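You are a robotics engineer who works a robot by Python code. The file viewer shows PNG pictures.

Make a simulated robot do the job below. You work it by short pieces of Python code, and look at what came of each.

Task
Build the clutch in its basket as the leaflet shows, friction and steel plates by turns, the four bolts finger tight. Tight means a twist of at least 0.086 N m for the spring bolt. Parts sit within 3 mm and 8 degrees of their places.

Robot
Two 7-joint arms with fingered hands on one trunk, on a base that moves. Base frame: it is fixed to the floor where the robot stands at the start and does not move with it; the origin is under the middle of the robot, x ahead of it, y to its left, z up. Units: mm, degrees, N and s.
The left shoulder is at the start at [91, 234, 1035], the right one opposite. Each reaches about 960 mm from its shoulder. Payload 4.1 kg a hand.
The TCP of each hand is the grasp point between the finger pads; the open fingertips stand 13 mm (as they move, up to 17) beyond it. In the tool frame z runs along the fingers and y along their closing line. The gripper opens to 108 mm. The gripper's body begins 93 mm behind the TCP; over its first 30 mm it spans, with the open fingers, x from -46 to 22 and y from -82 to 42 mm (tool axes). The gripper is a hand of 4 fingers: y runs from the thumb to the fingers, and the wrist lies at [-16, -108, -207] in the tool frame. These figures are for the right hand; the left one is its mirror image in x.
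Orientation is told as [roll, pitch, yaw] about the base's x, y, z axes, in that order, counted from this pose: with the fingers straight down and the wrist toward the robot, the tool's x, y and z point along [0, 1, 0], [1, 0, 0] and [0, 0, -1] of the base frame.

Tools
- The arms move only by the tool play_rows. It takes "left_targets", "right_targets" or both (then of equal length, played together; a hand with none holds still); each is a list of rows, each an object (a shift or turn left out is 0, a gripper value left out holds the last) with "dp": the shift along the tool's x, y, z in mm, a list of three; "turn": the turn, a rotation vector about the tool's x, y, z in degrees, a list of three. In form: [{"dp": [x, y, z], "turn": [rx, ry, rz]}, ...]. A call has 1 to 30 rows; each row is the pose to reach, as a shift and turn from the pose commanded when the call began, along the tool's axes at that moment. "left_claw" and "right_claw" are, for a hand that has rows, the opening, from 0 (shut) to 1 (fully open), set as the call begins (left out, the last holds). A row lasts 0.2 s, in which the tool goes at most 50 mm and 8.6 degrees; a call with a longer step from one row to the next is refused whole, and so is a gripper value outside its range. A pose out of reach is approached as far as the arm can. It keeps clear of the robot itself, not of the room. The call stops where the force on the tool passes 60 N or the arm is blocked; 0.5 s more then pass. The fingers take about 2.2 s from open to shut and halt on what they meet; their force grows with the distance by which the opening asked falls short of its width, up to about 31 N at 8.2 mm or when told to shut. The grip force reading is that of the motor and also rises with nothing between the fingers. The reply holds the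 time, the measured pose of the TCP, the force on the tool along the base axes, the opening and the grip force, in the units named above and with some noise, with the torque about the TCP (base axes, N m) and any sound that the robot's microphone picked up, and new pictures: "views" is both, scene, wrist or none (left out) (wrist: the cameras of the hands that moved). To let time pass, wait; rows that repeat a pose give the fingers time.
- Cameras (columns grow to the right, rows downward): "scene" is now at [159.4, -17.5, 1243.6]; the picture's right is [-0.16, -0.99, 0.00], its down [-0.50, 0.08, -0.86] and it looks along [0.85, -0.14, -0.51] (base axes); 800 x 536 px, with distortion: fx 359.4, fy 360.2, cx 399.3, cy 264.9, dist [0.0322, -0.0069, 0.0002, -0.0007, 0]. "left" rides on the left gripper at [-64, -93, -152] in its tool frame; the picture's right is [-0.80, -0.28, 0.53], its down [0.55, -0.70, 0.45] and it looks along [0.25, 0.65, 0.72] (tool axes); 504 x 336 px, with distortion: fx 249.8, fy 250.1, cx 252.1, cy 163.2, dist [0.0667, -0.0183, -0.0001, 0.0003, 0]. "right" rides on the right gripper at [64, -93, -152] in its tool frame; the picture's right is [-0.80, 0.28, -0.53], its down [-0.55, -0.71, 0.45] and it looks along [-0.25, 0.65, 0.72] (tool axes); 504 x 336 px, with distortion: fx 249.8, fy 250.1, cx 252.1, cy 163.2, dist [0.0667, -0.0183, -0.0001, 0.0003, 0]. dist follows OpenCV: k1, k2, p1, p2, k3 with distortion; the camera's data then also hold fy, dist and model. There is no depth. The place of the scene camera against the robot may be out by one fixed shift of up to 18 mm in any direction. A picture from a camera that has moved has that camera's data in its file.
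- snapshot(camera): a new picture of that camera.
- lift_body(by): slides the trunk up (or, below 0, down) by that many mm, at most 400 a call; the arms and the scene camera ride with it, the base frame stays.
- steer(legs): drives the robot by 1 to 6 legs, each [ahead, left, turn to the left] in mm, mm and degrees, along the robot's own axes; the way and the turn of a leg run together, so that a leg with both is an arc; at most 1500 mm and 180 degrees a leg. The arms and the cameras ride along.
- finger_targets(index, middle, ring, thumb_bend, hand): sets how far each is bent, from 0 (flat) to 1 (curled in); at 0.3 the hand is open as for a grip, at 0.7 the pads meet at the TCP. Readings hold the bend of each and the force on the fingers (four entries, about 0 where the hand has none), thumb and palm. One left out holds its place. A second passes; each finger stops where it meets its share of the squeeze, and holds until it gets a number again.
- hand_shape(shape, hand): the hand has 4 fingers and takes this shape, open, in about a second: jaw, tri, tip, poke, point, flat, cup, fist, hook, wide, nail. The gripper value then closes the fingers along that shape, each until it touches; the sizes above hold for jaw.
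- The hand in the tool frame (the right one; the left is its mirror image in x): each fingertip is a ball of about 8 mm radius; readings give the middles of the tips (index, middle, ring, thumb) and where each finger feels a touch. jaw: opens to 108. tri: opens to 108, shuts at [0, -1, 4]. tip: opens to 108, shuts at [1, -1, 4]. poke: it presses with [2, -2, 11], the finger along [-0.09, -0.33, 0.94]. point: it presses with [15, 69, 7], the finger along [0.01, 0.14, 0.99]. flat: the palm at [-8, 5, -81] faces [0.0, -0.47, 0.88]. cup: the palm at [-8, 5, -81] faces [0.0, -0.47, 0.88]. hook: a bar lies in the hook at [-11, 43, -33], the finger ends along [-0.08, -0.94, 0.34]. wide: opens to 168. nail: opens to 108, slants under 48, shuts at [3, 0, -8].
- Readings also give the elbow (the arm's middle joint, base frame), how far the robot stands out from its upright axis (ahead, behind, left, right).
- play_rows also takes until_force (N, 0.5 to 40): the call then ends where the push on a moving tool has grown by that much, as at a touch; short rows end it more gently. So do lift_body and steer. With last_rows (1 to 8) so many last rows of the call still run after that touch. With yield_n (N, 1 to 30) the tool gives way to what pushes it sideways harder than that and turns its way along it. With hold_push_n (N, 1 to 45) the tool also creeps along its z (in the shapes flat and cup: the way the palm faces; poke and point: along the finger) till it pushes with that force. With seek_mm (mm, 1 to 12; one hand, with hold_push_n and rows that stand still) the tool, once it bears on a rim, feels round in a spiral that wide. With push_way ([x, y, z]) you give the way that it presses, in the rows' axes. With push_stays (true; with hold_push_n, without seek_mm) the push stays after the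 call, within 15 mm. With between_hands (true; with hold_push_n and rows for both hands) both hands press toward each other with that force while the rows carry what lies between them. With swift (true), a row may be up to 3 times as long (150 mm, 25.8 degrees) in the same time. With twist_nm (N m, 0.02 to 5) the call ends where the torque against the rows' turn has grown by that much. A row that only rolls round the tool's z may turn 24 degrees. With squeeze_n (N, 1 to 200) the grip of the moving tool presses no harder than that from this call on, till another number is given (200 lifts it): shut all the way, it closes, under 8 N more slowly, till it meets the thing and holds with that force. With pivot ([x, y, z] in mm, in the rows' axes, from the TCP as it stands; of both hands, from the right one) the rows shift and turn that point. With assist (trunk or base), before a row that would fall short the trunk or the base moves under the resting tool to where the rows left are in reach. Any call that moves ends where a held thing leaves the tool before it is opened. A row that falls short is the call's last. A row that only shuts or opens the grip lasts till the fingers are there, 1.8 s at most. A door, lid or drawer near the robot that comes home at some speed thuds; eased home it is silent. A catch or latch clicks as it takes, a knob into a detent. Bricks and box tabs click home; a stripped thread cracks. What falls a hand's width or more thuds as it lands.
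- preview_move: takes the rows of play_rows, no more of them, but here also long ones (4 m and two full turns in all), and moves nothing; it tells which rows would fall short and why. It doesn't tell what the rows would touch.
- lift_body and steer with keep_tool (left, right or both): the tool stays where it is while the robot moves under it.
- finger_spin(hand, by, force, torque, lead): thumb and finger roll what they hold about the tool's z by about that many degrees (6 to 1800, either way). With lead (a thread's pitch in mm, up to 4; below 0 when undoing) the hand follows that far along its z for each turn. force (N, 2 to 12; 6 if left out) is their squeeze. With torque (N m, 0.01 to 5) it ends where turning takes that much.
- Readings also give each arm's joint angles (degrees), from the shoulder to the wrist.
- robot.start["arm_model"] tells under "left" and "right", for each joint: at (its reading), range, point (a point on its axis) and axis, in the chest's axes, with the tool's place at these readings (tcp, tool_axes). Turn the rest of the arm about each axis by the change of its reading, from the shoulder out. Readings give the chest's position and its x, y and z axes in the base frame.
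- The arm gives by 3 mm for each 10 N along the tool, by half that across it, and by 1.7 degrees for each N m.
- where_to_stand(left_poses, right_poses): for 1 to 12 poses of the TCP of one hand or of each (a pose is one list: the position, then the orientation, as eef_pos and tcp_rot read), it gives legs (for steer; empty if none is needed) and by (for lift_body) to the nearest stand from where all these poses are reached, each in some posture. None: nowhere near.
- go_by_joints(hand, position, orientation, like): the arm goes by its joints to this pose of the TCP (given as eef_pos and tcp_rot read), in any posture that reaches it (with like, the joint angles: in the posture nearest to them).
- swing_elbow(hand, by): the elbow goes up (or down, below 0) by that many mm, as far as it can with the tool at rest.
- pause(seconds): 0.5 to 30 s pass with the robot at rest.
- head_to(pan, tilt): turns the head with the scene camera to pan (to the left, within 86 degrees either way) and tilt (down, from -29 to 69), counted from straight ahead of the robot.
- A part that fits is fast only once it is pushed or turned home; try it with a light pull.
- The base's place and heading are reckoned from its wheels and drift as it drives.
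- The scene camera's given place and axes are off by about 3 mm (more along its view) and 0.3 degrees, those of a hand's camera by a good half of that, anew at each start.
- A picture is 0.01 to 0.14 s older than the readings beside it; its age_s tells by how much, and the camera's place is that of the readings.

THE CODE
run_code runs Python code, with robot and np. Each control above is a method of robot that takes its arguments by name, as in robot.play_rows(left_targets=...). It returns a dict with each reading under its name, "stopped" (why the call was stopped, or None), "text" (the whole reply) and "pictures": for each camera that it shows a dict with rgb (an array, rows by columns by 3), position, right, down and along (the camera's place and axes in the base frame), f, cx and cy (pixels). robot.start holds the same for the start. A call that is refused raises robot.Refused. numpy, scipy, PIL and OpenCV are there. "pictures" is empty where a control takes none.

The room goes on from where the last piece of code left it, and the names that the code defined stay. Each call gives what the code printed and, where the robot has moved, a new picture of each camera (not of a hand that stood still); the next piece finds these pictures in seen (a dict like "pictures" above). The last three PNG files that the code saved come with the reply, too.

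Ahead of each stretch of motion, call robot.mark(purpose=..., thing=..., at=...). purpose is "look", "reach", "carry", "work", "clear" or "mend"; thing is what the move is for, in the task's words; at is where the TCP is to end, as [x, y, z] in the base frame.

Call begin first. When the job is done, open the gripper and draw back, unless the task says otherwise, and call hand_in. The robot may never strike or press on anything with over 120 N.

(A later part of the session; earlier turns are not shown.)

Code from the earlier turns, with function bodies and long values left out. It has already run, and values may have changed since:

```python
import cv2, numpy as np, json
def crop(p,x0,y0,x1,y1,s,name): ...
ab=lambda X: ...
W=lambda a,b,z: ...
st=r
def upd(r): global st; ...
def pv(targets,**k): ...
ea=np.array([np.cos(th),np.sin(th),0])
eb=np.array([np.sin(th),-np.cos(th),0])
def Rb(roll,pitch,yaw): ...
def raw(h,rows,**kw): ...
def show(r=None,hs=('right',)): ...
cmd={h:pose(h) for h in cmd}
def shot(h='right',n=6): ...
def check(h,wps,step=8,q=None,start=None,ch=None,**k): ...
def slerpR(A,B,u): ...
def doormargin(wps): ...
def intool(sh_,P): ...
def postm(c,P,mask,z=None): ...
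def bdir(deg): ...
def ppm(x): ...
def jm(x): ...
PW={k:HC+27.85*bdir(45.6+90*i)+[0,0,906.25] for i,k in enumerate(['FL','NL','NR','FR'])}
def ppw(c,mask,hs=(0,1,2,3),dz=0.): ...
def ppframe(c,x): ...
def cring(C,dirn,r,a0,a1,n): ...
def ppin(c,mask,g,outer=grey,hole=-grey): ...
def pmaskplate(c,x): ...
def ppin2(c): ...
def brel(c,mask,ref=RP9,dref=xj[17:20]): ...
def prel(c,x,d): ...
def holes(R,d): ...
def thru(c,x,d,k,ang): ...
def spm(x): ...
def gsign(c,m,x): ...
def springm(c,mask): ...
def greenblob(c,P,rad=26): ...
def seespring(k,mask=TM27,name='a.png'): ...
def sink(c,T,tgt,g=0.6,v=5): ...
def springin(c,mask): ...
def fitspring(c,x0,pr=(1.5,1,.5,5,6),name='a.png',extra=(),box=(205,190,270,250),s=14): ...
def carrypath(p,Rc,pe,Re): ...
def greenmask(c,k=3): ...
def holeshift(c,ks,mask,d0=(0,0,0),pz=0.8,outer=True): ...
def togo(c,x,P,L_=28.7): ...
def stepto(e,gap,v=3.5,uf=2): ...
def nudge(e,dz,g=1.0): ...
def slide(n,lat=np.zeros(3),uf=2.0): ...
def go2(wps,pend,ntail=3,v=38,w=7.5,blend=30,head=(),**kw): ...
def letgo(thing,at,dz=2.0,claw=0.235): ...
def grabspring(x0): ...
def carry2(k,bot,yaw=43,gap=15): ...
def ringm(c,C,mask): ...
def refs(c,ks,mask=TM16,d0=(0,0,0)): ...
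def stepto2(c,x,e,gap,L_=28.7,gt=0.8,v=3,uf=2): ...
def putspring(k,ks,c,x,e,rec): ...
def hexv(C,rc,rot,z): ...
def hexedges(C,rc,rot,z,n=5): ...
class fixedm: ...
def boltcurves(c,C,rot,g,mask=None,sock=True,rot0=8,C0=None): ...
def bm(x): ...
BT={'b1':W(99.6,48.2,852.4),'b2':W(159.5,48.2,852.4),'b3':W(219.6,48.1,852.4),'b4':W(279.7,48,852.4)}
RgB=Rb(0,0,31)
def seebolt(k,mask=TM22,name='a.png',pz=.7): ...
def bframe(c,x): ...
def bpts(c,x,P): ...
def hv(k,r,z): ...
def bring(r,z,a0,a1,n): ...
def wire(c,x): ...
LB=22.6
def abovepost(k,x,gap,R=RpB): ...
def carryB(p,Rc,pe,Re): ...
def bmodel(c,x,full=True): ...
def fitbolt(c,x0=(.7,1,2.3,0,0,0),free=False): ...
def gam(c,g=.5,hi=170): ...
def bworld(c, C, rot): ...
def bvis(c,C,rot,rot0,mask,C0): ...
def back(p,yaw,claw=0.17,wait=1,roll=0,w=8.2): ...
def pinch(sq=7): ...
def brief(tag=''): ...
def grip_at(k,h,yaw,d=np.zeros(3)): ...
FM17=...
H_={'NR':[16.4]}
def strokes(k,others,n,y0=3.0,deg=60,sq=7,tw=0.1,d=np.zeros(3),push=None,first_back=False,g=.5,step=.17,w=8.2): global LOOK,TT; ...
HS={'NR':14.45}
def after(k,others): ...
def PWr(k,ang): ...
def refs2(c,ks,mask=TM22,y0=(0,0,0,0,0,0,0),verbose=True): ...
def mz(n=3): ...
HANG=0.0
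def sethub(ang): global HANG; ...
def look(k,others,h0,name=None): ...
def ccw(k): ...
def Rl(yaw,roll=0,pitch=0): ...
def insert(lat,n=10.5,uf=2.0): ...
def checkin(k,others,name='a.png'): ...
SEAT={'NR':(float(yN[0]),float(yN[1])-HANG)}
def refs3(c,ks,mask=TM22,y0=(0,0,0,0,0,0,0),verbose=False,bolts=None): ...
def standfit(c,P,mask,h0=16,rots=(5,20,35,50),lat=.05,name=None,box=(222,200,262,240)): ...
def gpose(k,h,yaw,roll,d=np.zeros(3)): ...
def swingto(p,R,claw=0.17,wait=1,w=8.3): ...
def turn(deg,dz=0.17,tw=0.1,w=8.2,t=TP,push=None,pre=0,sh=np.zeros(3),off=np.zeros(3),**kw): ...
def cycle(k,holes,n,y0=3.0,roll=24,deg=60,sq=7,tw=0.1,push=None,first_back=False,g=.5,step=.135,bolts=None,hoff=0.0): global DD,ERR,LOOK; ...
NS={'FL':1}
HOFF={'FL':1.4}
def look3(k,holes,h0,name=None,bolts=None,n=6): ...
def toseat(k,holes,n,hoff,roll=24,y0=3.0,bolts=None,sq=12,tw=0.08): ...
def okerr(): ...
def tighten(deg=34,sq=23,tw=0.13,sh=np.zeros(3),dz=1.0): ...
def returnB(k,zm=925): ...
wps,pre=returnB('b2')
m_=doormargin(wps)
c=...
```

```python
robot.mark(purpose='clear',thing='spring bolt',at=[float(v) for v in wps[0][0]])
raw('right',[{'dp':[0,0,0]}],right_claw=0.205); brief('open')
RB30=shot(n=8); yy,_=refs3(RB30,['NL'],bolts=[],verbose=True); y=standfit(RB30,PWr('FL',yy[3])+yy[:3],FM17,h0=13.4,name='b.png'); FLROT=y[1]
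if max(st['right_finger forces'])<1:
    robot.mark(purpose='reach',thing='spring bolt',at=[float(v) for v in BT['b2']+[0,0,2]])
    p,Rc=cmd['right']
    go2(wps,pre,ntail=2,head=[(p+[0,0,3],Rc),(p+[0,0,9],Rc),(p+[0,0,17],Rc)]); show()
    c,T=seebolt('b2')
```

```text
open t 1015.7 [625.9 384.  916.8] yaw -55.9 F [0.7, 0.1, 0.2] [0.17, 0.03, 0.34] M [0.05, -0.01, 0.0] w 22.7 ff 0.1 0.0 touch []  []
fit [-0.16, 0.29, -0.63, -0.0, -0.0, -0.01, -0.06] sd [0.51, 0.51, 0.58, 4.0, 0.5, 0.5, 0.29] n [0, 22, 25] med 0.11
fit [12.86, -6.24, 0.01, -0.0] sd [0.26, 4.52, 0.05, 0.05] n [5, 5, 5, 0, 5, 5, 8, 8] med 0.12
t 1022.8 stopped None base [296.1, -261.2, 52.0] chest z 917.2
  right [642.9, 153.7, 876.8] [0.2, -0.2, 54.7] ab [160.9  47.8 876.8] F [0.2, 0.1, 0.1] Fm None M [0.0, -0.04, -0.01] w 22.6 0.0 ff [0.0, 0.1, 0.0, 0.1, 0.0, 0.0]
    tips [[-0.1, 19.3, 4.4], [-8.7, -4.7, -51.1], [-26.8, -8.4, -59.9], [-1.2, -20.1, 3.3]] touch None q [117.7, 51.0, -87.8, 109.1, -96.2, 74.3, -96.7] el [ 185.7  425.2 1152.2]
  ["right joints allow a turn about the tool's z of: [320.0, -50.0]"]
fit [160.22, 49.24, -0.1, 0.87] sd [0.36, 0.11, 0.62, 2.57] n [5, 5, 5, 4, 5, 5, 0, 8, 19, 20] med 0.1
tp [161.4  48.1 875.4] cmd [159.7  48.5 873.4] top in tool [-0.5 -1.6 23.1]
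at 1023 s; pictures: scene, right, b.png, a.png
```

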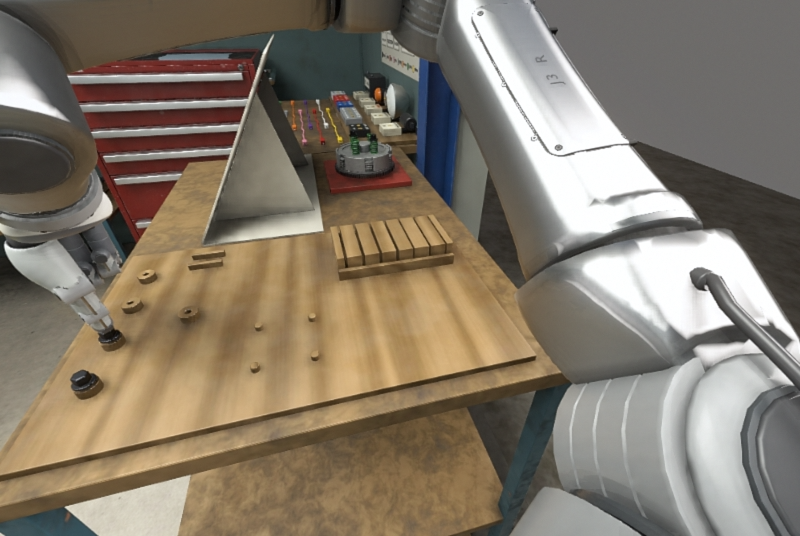

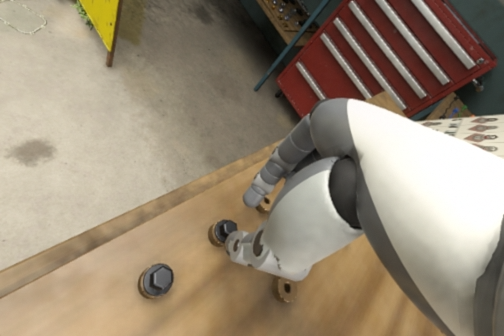

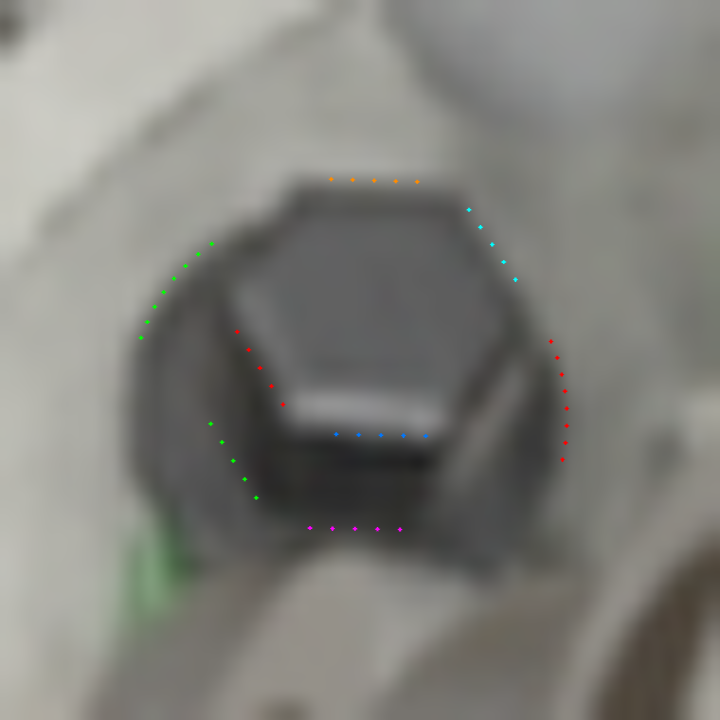

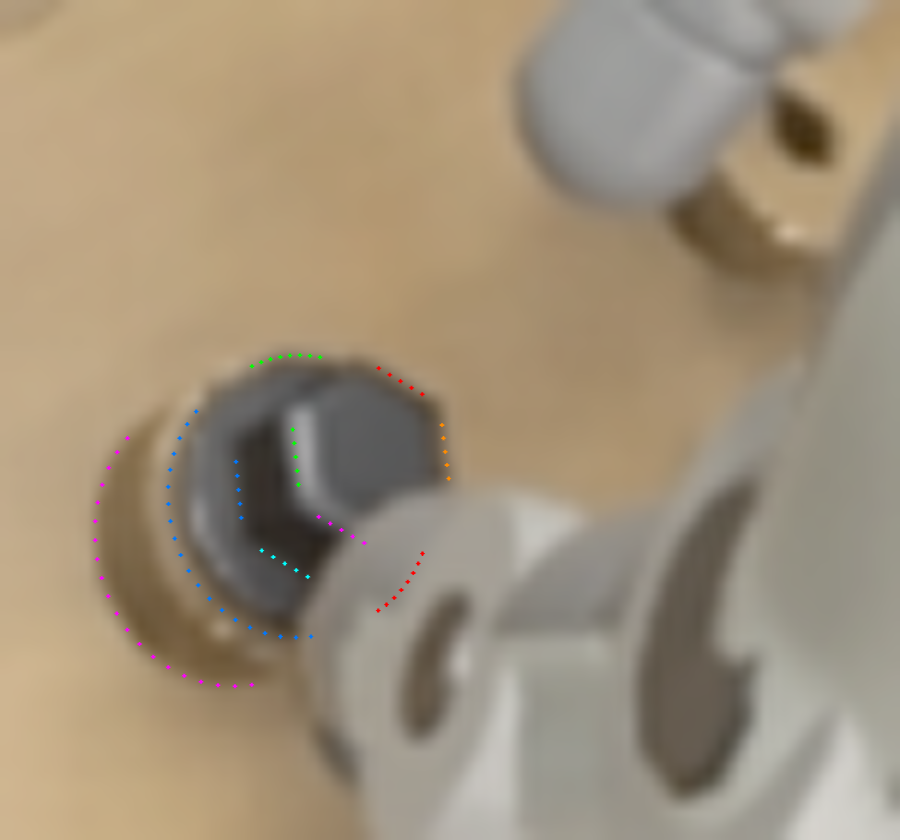

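```python
upd(robot.swing_elbow(hand='right',by=-65)); show()
c,T=seebolt('b2')
sink(c,T,[0.5,0,1.7],g=0.55); c,T=seebolt('b2'); t=intool(c,T)
def okpick(t): return abs(t[0]-.5)<1.1 and abs(t[1])<1.5 and 0.6<t[2]<2.6
if okpick(t):
    T_OPEN=t; pinch(6); brief('pinch'); RB32=shot(n=10); x32,_=fitbolt(RB32); crop(gam(RB32,.7),200,190,275,260,12,name='b.png')
```

```text
t 1023.9 stopped None base [296.1, -261.2, 52.0] chest z 917.1
  right [642.9, 154.0, 875.5] [0.2, -0.2, 54.7] ab [161.   47.5 875.5] F [0.1, -0.7, 0.4] Fm None M [0.03, 0.0, 0.01] w 22.6 0.0 ff [0.0, 0.2, 0.0, 0.0, 0.0, 0.0]
    tips [[-0.1, 19.3, 4.4], [-8.7, -4.7, -51.1], [-26.8, -8.4, -59.9], [-1.2, -20.1, 3.3]] touch None q [105.7, 49.3, -71.7, 109.2, -102.4, 86.4, -98.7] el [ 216.3  419.3 1093.4]
fit [160.34, 48.82, -0.19, 1.09] sd [0.36, 0.11, 0.62, 2.59] n [5, 5, 5, 3, 5, 5, 0, 8, 18, 20] med 0.1
tp [160.9  47.2 875.2] cmd [159.7  48.5 873.4] top in tool [-1.2 -1.3 23. ]
None [0.0, 0.0, 0.1, 0.1, 0.0, 0.0]
fit [160.8, 49.0, 0.19, 0.65] sd [0.42, 0.11, 0.61, 2.61] n [5, 5, 5, 5, 5, 5, 3, 8, 14, 15] med 0.11
tp [160.5  48.6 854.6] cmd [160.   50.  852.9] top in tool [-0.5  0.   2.1]
pinch t 1026.8 [161.4  48.5 855.5] yaw 30.7 F [0.1, 0.0, 0.2] [0.15, 0.09, 0.04] M [0.0, 0.0, -0.01] w 9.1 ff 5.1 5.1 touch [[1.2, 6.1, 3.7], [-0.3, -5.9, 3.2]]  []
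fit [-0.41, 1.15, 2.31, 0.04, 0.01, -0.1] sd [0.18, 0.29, 0.3, 0.4, 0.4, 1.84] n [7, 7, 5, 4, 5, 5] med 0.2
bolt [-0.5 -0.   2.3  0.   0.  -0.1]
at 1027 s; pictures: scene, right, a.png, b.png
```

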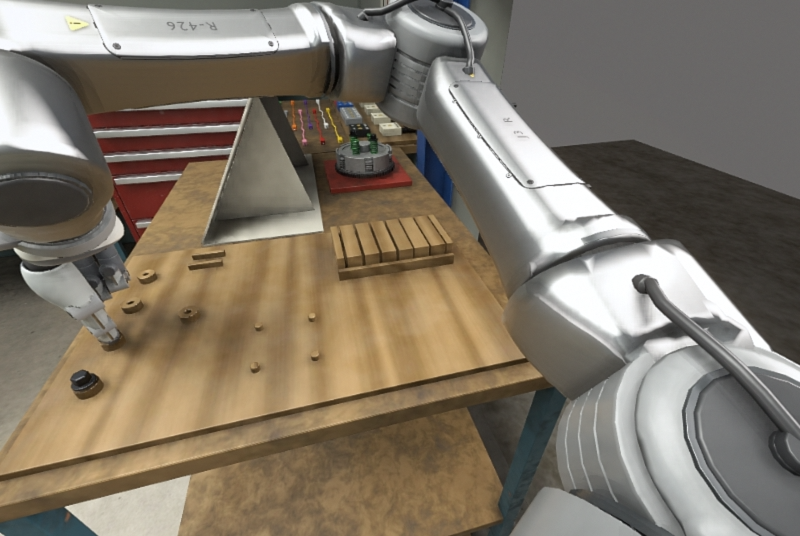

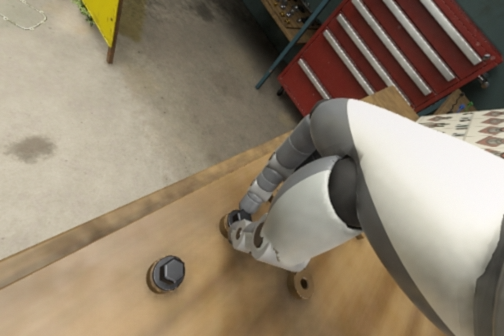

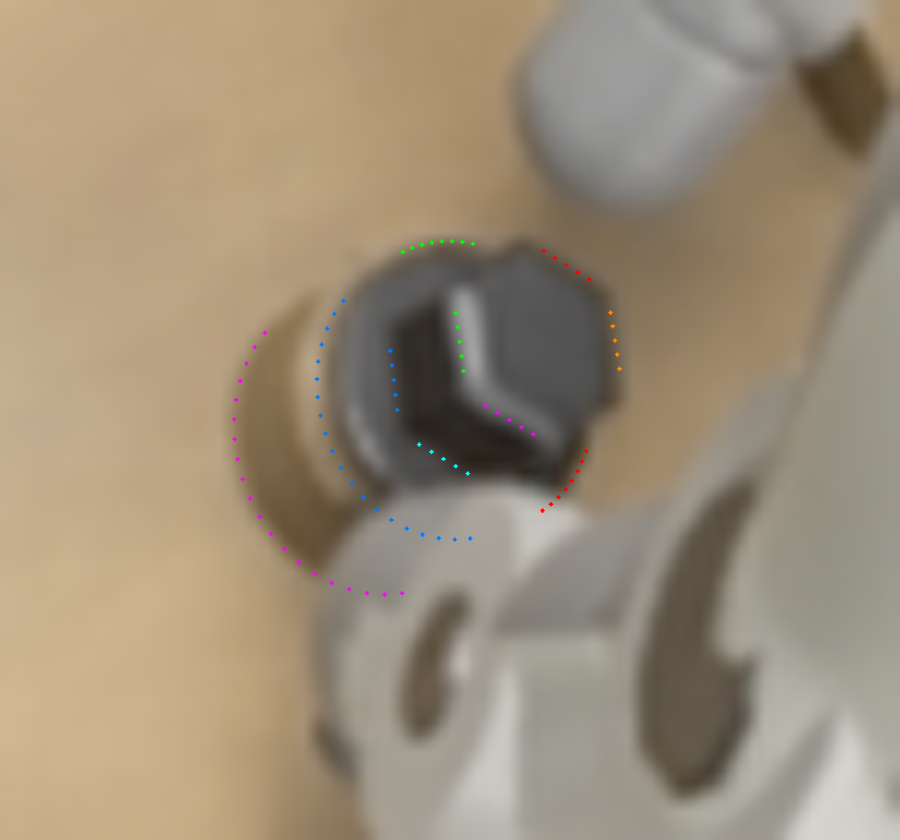

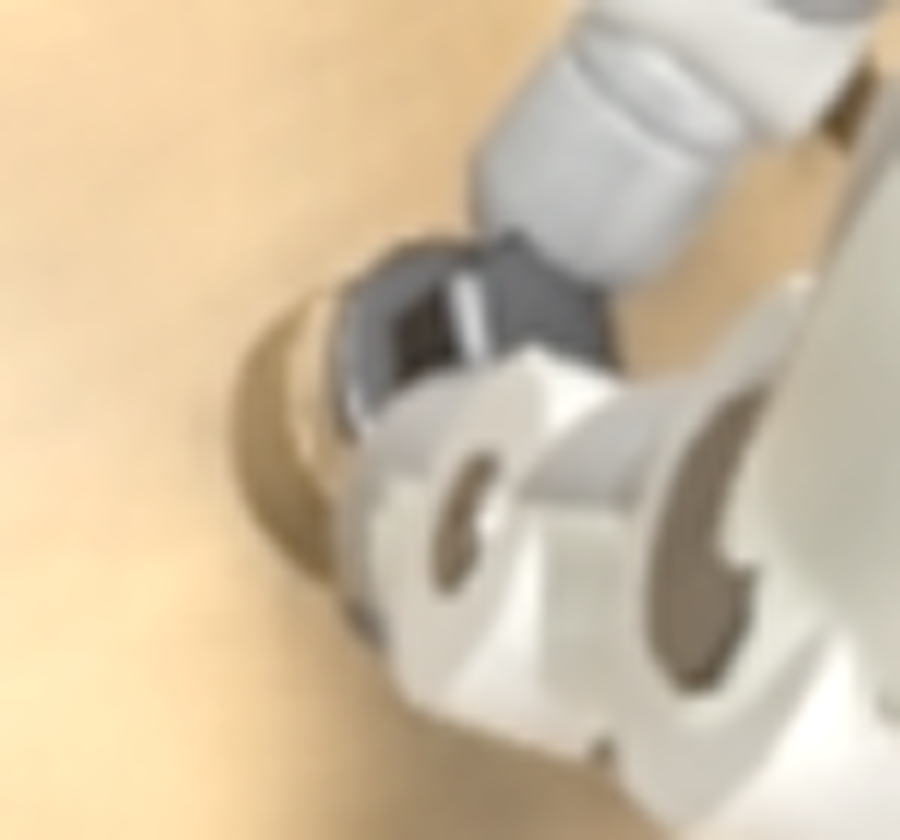

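```python
xb=np.array([-.4,0,2.3,0,0,0]); RpB=Rb(0,0,-1)
pe=abovepost('FR',xb,13.5,RpB)+0.3*eb-0.3*ea-[0,0,.8]
def carryB2(p,Rc,pe,Re):
    a_,b_,z_=ab(p); _,be,ze=ab(pe)
    return [(W(min(a_+45,255),b_+0.5*(385-b_),935),slerpR(Rc,Re,.3)),(W(310,390,955),slerpR(Rc,Re,.55)),(W(490,be*0.5+203,ze+16),slerpR(Rc,Re,.87)),(pe-8*ea+[0,0,15],Re),(pe,Re)]
p,Rc=cmd['right']; head=[(p+[0,0,z],Rc) for z in (1.5,4.5,9,16,26)]
wps=[(p+[0,0,48]+6*eb,Rc)]+carryB2(p,Rc,pe+[0,0,6],RpB); m_=doormargin(wps)
if m_['leaf']>=20 and m_['door']>=25:
    robot.mark(purpose='carry',thing='spring bolt',at=[float(v) for v in pe-[0,0,19]])
    go2(wps,pe,ntail=2,head=head,v=44); show()
    RB33=shot(n=12); yy,m=refs3(RB33,['FR','NL'],verbose=True); xb,_=fitbolt(RB33); fitbolt(RB33,free=True)
    overlay(gam(RB33,.8),wire(RB33,xb)[4:]+[q[1] for q in m(yy)],box=(110,160,290,335),s=5,name='a.png')
    crop(gam(RB33,.7),195,195,260,260,15,name='b.png')
```

```text
worst {'leaf': 77, 'rack': 118, 'door': 51, 'post': 96, 'bench': 73} err 0.1 dq 4.9 end q [  96.    67.3  -72.9   32.5  -98.6   73.9 -165.2] el [ 217.7  544.4 1057.7]
t 1033.1 stopped None base [296.1, -261.2, 52.0] chest z 919.1
  right [1218.4, 0.9, 942.9] [0.1, 0.2, 23.0] ab [624.5 421.4 942.9] F [0.1, 0.2, -0.4] Fm None M [0.0, -0.01, 0.02] w 8.9 5.8 ff [4.8, 0.1, 0.0, 0.0, 4.7, 0.0]
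    tips [[2.5, 11.1, 4.1], [-9.1, -3.2, -63.6], [-26.6, -3.9, -71.1], [0.0, -13.3, 3.0]] touch [[1.7, 6.0, 3.9], None, None, [1.8, -5.8, 2.9]] q [94.1, 68.1, -69.9, 34.9, -100.7, 74.1, -163.9] el [ 217.9  553.7 1051.4]
  ["right joints allow a turn about the tool's z of: [50.0, 0.0]"]
fit [0.07, 0.46, 0.11, -0.14, 0.06, -0.01, 0.08] sd [0.15, 0.09, 0.32, 0.18, 0.13, 0.14, 0.26] n [22, 24, 38, 37, 5, 5, 5, 5, 5, 5, 3, 8, 8] med 0.1
fit [0.08, 0.9, 2.28, 0.02, 0.01, -0.43] sd [0.18, 0.29, 0.3, 0.4, 0.39, 1.83] n [9, 6, 5, 5, 5, 5] med 0.18
bolt [-0.  -0.3  2.2  0.   0.  -0.4]
fit [0.27, 1.35, 2.28, 3.34, -0.81, -3.13] sd [0.33, 0.5, 0.3, 3.68, 2.46, 3.78] n [9, 6, 5, 5, 5, 5] med 0.15
bolt [ 0.1  0.2  2.2  3.3 -0.8 -3.1]
at 1033 s; pictures: scene, right, a.png, b.png
```

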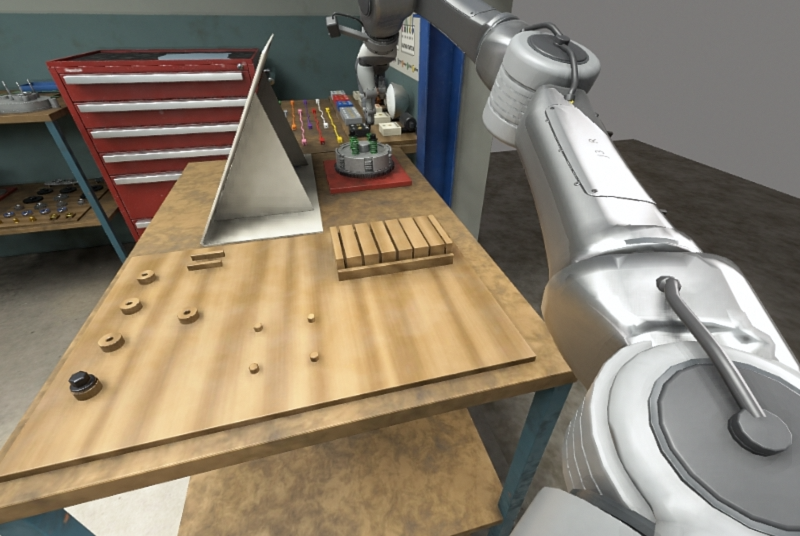

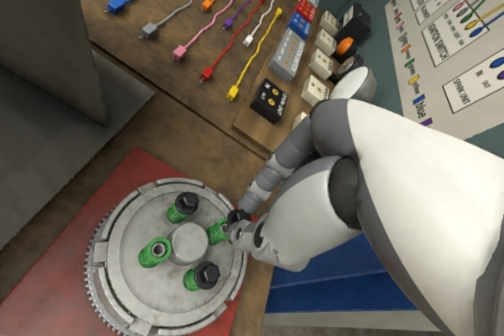

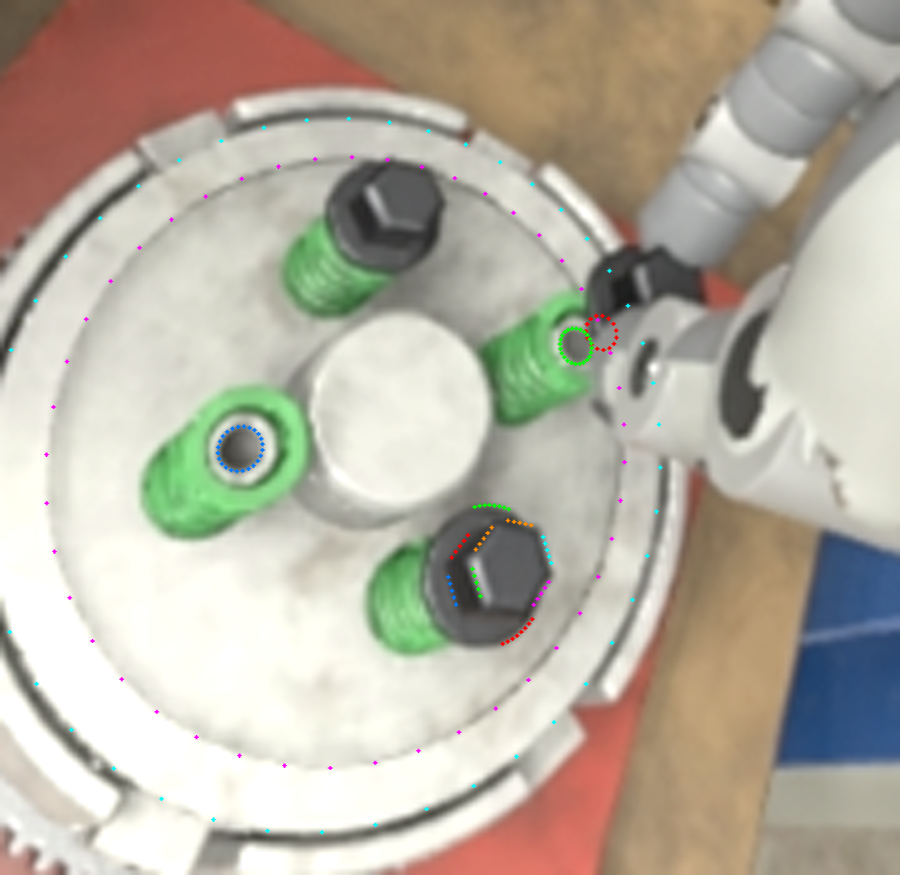

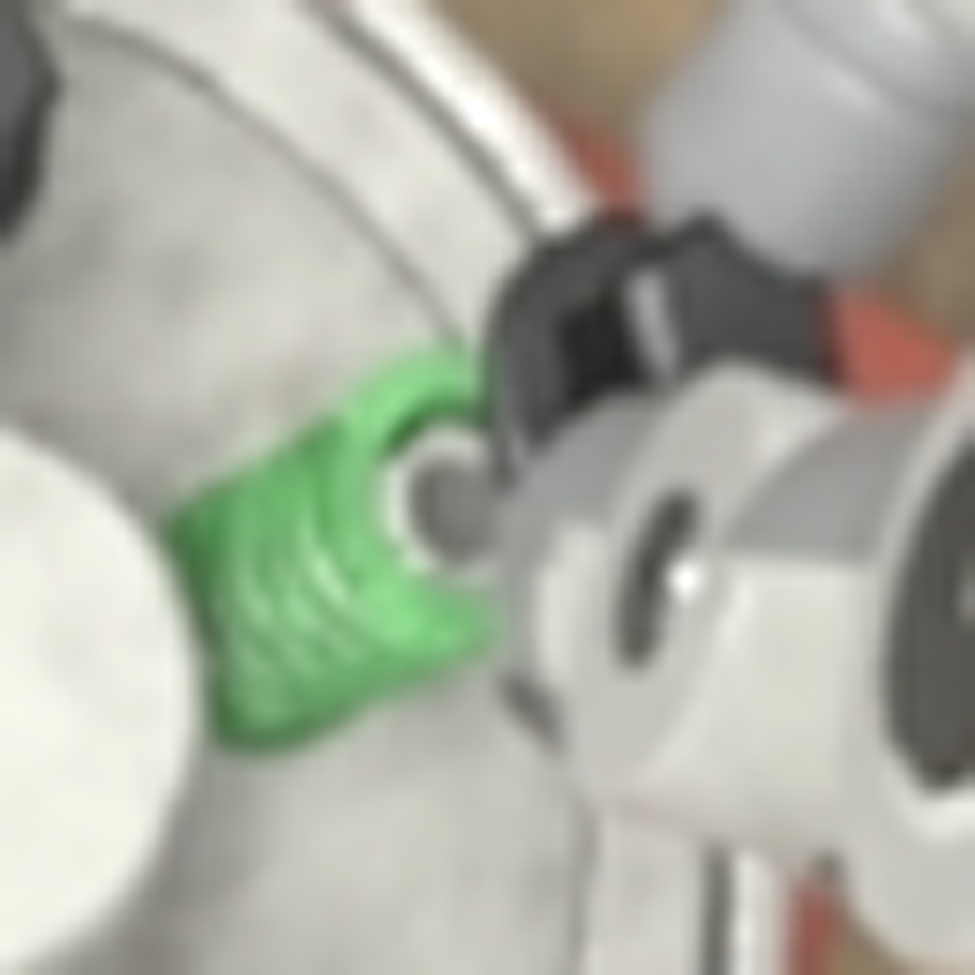

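```python
P=PWr('FL',yy[3])+yy[:3]; yF=standfit(RB33,P,None,h0=13.3); sethub(yy[3]); dd=yy[:3]; SEAT['FL']=(float(yF[0]),float(yF[1])-HANG); print(SEAT,HANG)
def refs4(c,ks):
    yy,m=refs3(c,ks,verbose=True); sethub(yy[3]); return yy[:3]
e=togo(RB33,xb,PW['FR']+dd,LB)
stepto(e*[.7,.7,1],2.6); RB34=shot(n=12); xb,_=fitbolt(RB34); dd=refs4(RB34,['NL']); e=togo(RB34,xb,PW['FR']+dd,LB)
overlay(gam(RB34,.8),wire(RB34,xb)[4:]+[circ(PW['FR']+dd,3.0,24)],box=(195,195,260,260),s=15,name='a.png');
```

```text
fit [13.33, 47.15, 0.01, -0.01] sd [0.25, 4.47, 0.05, 0.05] n [5, 5, 5, 5, 5, 5, 8, 8] med 0.2
{'NR': (13.930123422872548, np.float64(47.18799278388262)), 'FL': (13.330318199637357, np.float64(50.43913767968691))} -3.28543442001524
to go a,b,z [  1.2   0.6 -11.2]
None [0.0, 0.1, 0.1]
fit [0.02, 1.03, 2.29, 0.02, -0.0, -0.33] sd [0.18, 0.3, 0.3, 0.4, 0.4, 1.84] n [9, 8, 5, 5, 5, 5] med 0.18
bolt [-0.1 -0.1  2.2  0.  -0.  -0.3]
fit [0.42, 0.86, 0.24, -0.12, 0.15, 0.01, 0.03] sd [0.14, 0.07, 0.28, 0.16, 0.13, 0.12, 0.25] n [24, 33, 36, 5, 5, 5, 5, 5, 5, 4, 8, 8, 5, 5, 5, 5, 5, 5, 8, 8] med 0.11
to go a,b,z [ 0.6 -1.1 -2.7]
at 1034 s; pictures: scene, right, a.png
```

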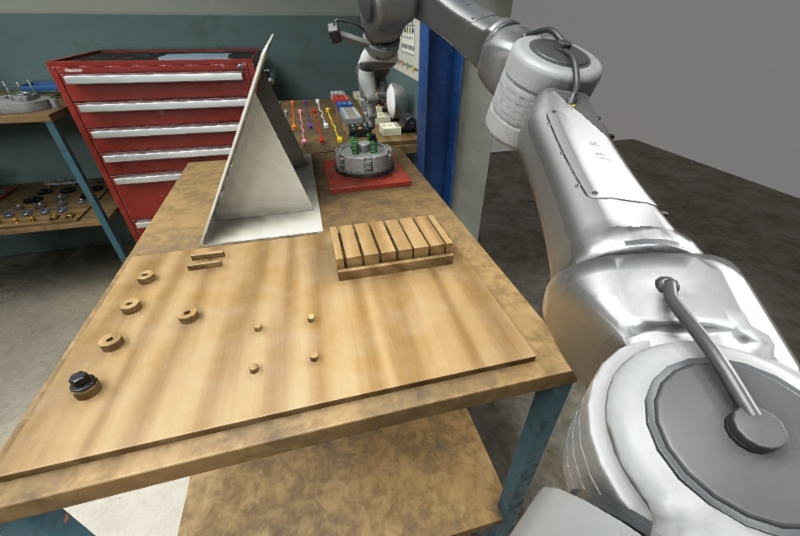

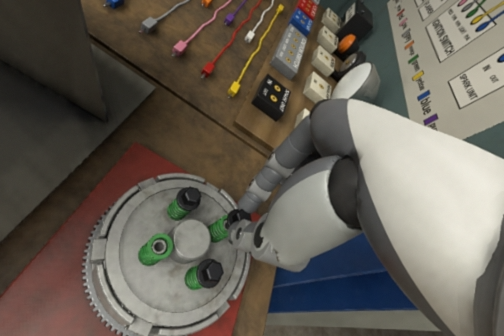

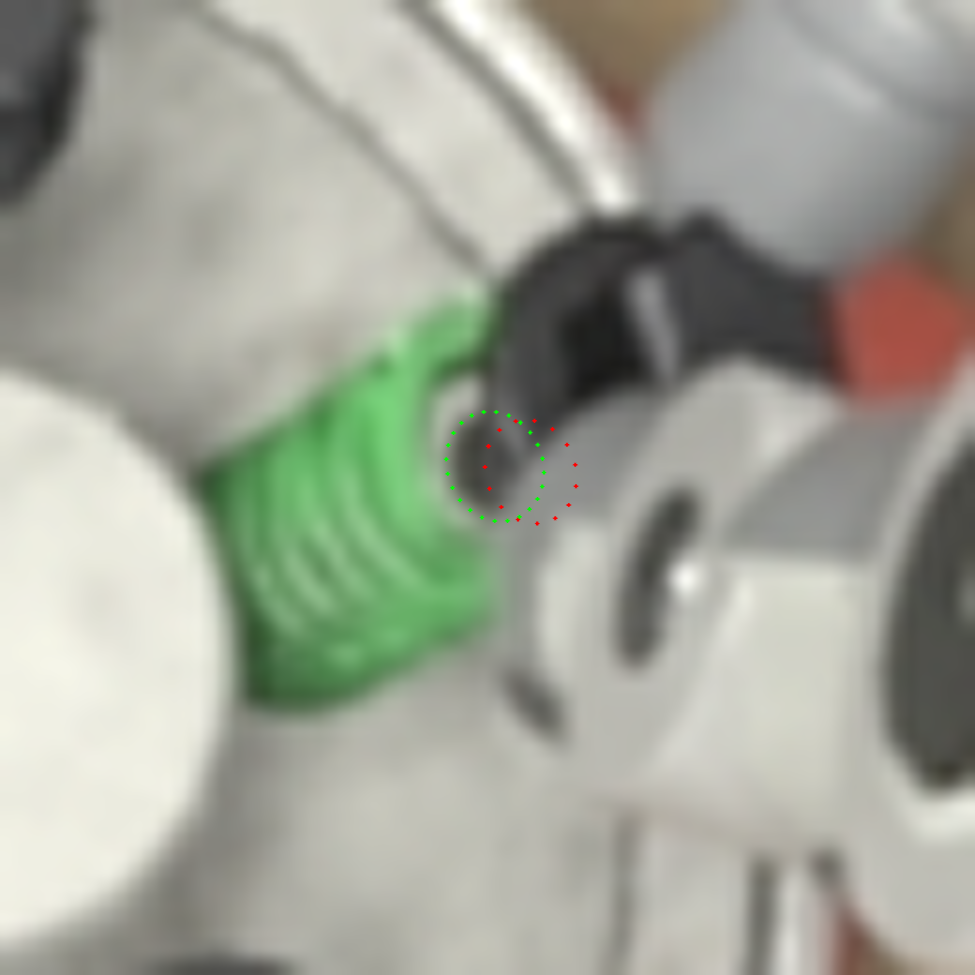

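```python
def checkin(k,others,name='a.png'):
    c=shot(n=12); xb,_=fitbolt(c); dd=refs4(c,others); e=togo(c,xb,PW[k]+dd,LB)
    overlay(gam(c,.8),wire(c,xb)[4:]+[circ(PW[k]+dd,3.0,24)],box=(195,195,260,260),s=15,name=name); return c,xb,dd,e
insert(0.6*ea-0.55*eb); RB35,xb,dd,e=checkin('FR',['NL'])
```

```text
insert t 1037.0 [627.4 422.5 924.5] yaw -1.0 F [0.6, 0.4, 1.2] None M [0.02, -0.02, 0.02] w 6.9 ff 5.9 4.1 touch [[1.3, 7.3, 4.7], [0.4, -5.9, 3.4]] stopped in row 10 (right hand): the force on the tool changed by as much as was asked; the commanded pose now lies on the row's line, as far along as the tool got []
fit [-0.65, 0.96, 2.29, 0.03, 0.04, -0.42] sd [0.19, 0.32, 0.3, 0.4, 0.4, 1.86] n [10, 7, 3, 4, 4, 5] med 0.32
bolt [-0.8 -0.2  2.2  0.   0.  -0.4]
fit [0.24, 0.45, -0.55, 0.28, 0.17, -0.05, 0.06] sd [0.13, 0.07, 0.26, 0.15, 0.13, 0.12, 0.25] n [24, 33, 35, 5, 5, 5, 5, 5, 5, 4, 8, 8, 5, 5, 5, 5, 5, 5, 8, 8] med 0.11
to go a,b,z [-0.3 -1.   7.1]
at 1037 s; pictures: scene, right, a.png
```

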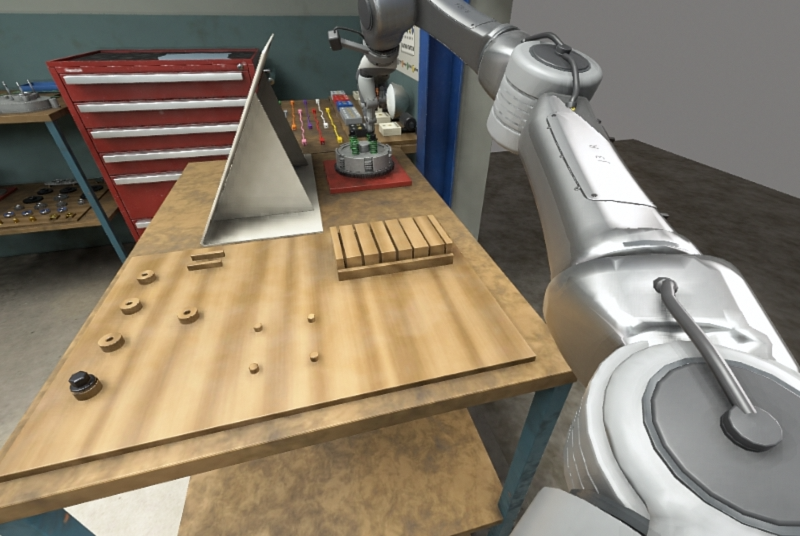

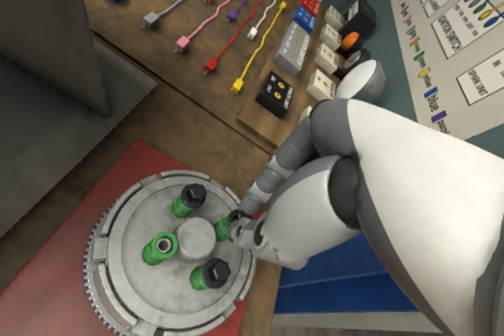

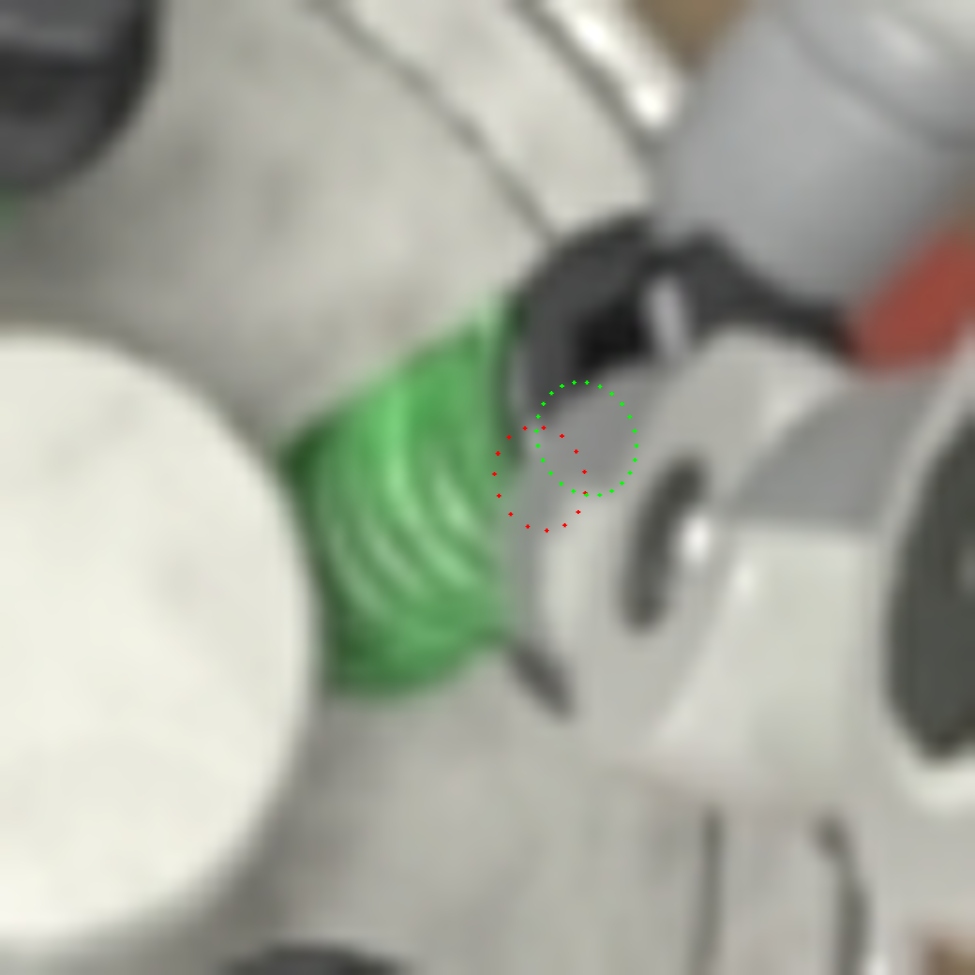

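```python
robot.mark(purpose='work',thing='spring bolt',at=[float(v) for v in gpose('FR',13.4,0,12)[0]])
HOFF['FR']=0; HS['FR']=17.6; H_['FR']=[]; NS['FR']=0; DD=np.array([.3,.4,0])
cmd['right']=(RB35['tp'].copy(),RB35['tR'].copy())
swingto(*gpose('FR',17.6,0,12,DD),w=5); brief('lean')
c,d,y,ERR=look3('FR',['NL'],17.6,'a.png'); crop(gam(c,.8),110,160,290,335,5,name='b.png'); print(st['right_joint angles'])
for yw in (-30,-60): check('right',[gpose('FR',17,yw/2,12),gpose('FR',17,yw,12)],step=0)
```

```text
lean t 1039.2 [627.  422.8 924.9] yaw -0.4 F [-0.4, -0.6, -0.2] None M [0.02, 0.01, 0.04] w 18.1 ff 0.0 0.0 touch []  []
   dd [ 1.1  0.7 -0.9] hub -3.2 h 18.25 rot 37 err a,b,z [ 0.2  0.4 -0.4]
[86.7, 72.1, -63.9, 37.8, -91.4, 68.9, -162.8]
worst {'leaf': 69, 'rack': 132, 'door': 81, 'post': 76, 'bench': 85} err 0.0 dq 3.2 end q [  93.2   71.2  -73.    45.  -107.9   76.1 -124.1] el [ 213.9  571.9 1049.6]
worst {'leaf': 46, 'rack': 132, 'door': 81, 'post': 76, 'bench': 85} err 0.0 dq 3.2 end q [  98.5   61.9  -79.1   35.6 -117.9   90.   -98.4] el [ 226.3  507.6 1063.1]
at 1039 s; pictures: scene, right, a.png, b.png
```

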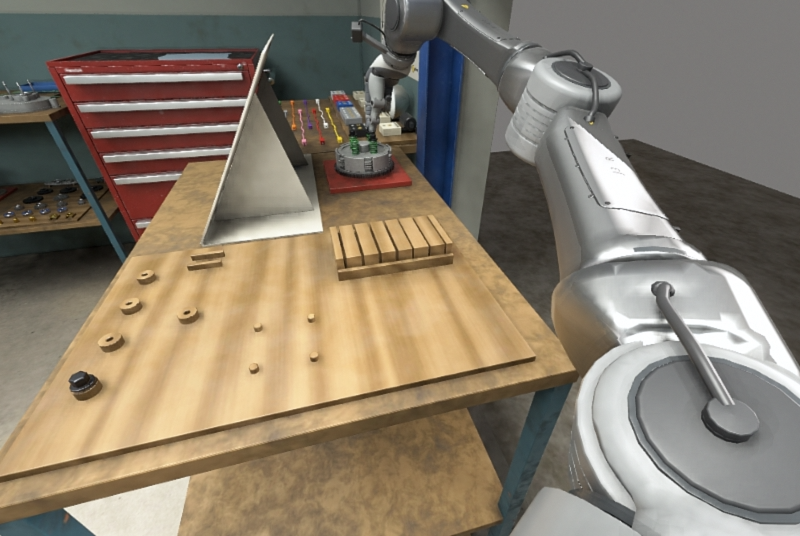

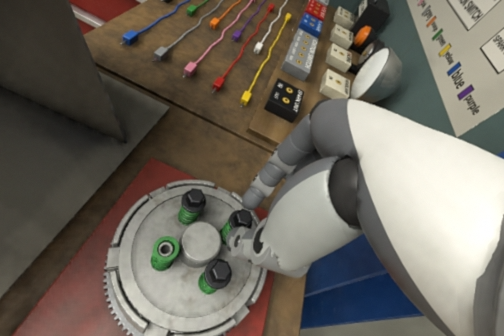

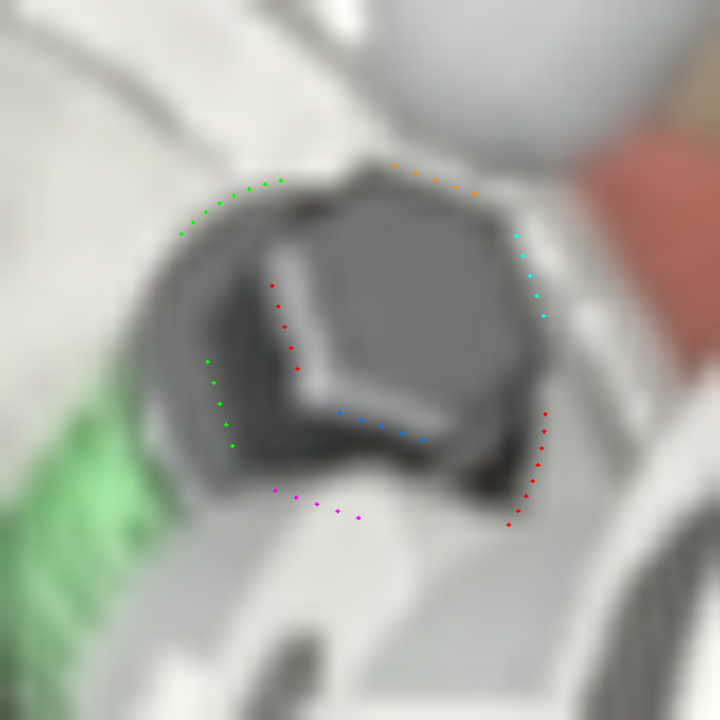

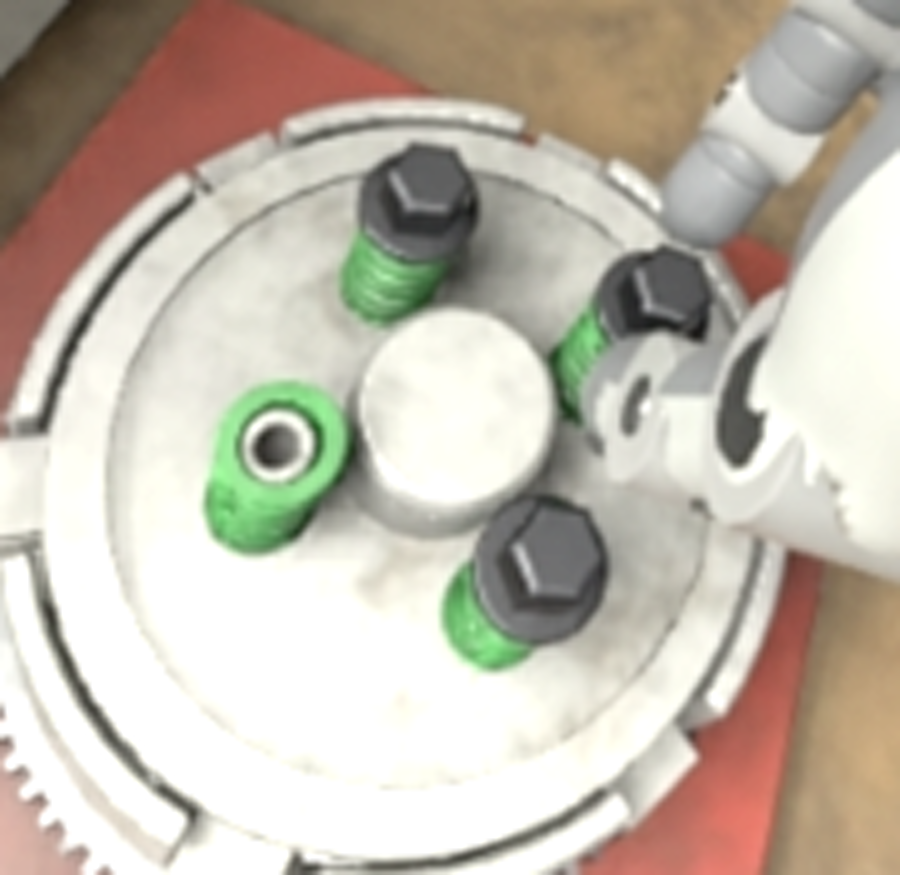

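```python
HS['FR']=18.1
r_=cycle('FR',['NL'],2,push=3,y0=0,roll=12,step=.16); print(r_,H_['FR'])
if r_=='ok':
    r_=cycle('FR',['NL'],8,sq=8,tw=0.08,g=.4,y0=0,roll=12,step=.16); print(r_,H_['FR'])
def aft(k,holes):
    if not st['stopped']: look3(k,holes,HS[k],'a.png'); print(st['right_joint angles'],st['right_finger forces'])
    else: show(); crop(gam(shot(),.6),200,180,290,270,10,name='a.png')
aft('FR',['NL'])
```

```text
turn 1 t 1043.0 [624.1 421.8 922.9] yaw -60.3 F [0.7, 0.4, 3.6] None M [0.02, -0.03, 0.02] w 9.9 ff 7.3 6.1 touch [[-0.4, 7.5, 3.8], [1.2, -5.8, 4.0]]  []
   dd [ 0.6  0.3 -0.6] hub -3.2 h 18.23 rot 37 err a,b,z [ 0.3 -0.4  0.5]
turn 2 t 1049.9 [625.6 423.4 923. ] yaw -60.3 F [2.5, -0.6, 3.9] None M [-0.02, -0.08, -0.01] w 8.9 ff 9.4 6.6 touch [[0.7, 5.5, 5.3], [0.6, -5.5, 3.0]]  []
   dd [ 0.2  0.5 -0.5] hub -3.2 h 18.14 rot 43 err a,b,z [ 0.5 -0.2  0.5]
ok [18.23, 18.14]
turn 3 t 1056.8 [625.8 423.3 924.2] yaw -60.2 F [0.4, -0.4, -0.2] None M [0.0, -0.02, 0.01] w 5.9 ff 8.0 7.5 touch [[1.3, 5.9, 4.7], [1.1, -5.7, 3.2]]  []
   dd [ 0.8  0.1 -0.6] hub -2.8 h 17.85 rot 41 err a,b,z [-0.1 -0.5 -0.2]
turn 4 t 1063.9 [625.9 421.6 924.4] yaw -60.2 F [-1.6, 0.5, -0.1] None M [-0.04, 0.0, 0.02] w 8.1 ff 6.6 7.8 touch [[1.2, 7.1, 4.0], [2.3, -4.6, 3.0]]  []
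   dd [ 0.5 -0.2 -0.8] hub -2.9 h 17.71 rot 42 err a,b,z [-0.  -0.3 -0.9]
turn 5 t 1070.5 [626.1 423.  924. ] yaw -60.2 F [-0.9, 0.2, 0.1] None M [0.02, 0.02, 0.05] w 9.0 ff 6.3 7.5 touch [[0.0, 6.1, 3.9], [1.7, -5.7, 3.7]]  []
   dd [ 0.8 -0.  -0.7] hub -2.8 h 17.73 rot 43 err a,b,z [-0.1  0.2  0.3]
turn 6 t 1077.6 [626.  422.7 924. ] yaw -60.3 F [-0.6, -0.8, -1.1] None M [-0.05, 0.02, 0.03] w 7.0 ff 7.7 7.8 touch [[0.5, 6.2, 3.7], [0.6, -6.0, 3.1]]  []
   dd [ 0.9  0.3 -0.2] hub -1.7 h 17.35 rot 43 err a,b,z [-0.8 -0.3 -0.4]
turn 7 t 1083.9 [625.8 422.7 923.8] yaw -60.4 F [-1.1, 0.0, -0.5] None M [0.0, 0.01, 0.03] w 10.1 ff 6.2 7.4 touch [[-0.1, 5.8, 3.4], [0.0, -5.8, 2.8]]  []
   dd [0.9 0.1 0. ] hub -2.2 h 17.21 rot 41 err a,b,z [-0.   0.8  0.7]
turn 8 t 1090.3 [625.8 421.7 922.8] yaw -60.3 F [0.4, 0.6, 0.7] None M [-0.04, -0.01, 0.03] w 7.1 ff 6.9 7.3 touch [[0.9, 7.6, 3.8], [1.4, -5.9, 4.0]]  []
   dd [ 1.5 -0.1 -0.3] hub -2.4 h 17.04 rot 40 err a,b,z [ 0.7  0.8 -0.8]
turn 9 t 1097.1 [625.5 422.2 923.8] yaw -60.2 F [1.8, -0.1, 0.3] None M [0.04, -0.01, 0.0] w 5.8 ff 8.8 7.0 touch [[0.1, 6.0, 4.1], [1.4, -6.1, 3.8]]  []
   dd [ 0.7 -0.1  0.1] hub -3.2 h 16.76 rot 43 err a,b,z [-0.7  0.3  0.4]
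turn 10 t 1103.6 [624.6 423.3 923.5] yaw -60.1 F [0.2, -0.2, 0.1] None M [0.02, -0.03, 0.0] w 9.7 ff 7.1 6.8 touch [[0.9, 6.5, 4.3], [1.1, -6.5, 2.6]]  []
   dd [ 1.  -0.1 -0. ] hub -3.2 h 16.82 rot 42 err a,b,z [-0.3 -0.4  0.5]
ok [18.23, 18.14, 17.85, 17.71, 17.73, 17.35, 17.21, 17.04, 16.76, 16.82]
   dd [ 1.  -0.1 -0. ] hub -3.2 h 16.84 rot 41 err a,b,z [-0.3 -0.4  0.6]
[86.3, 72.4, -64.1, 38.3, -90.9, 68.3, -162.8] [0.1, 0.0, 0.0, 0.0, 0.0, 0.0]
at 1107 s; pictures: scene, a.png
```

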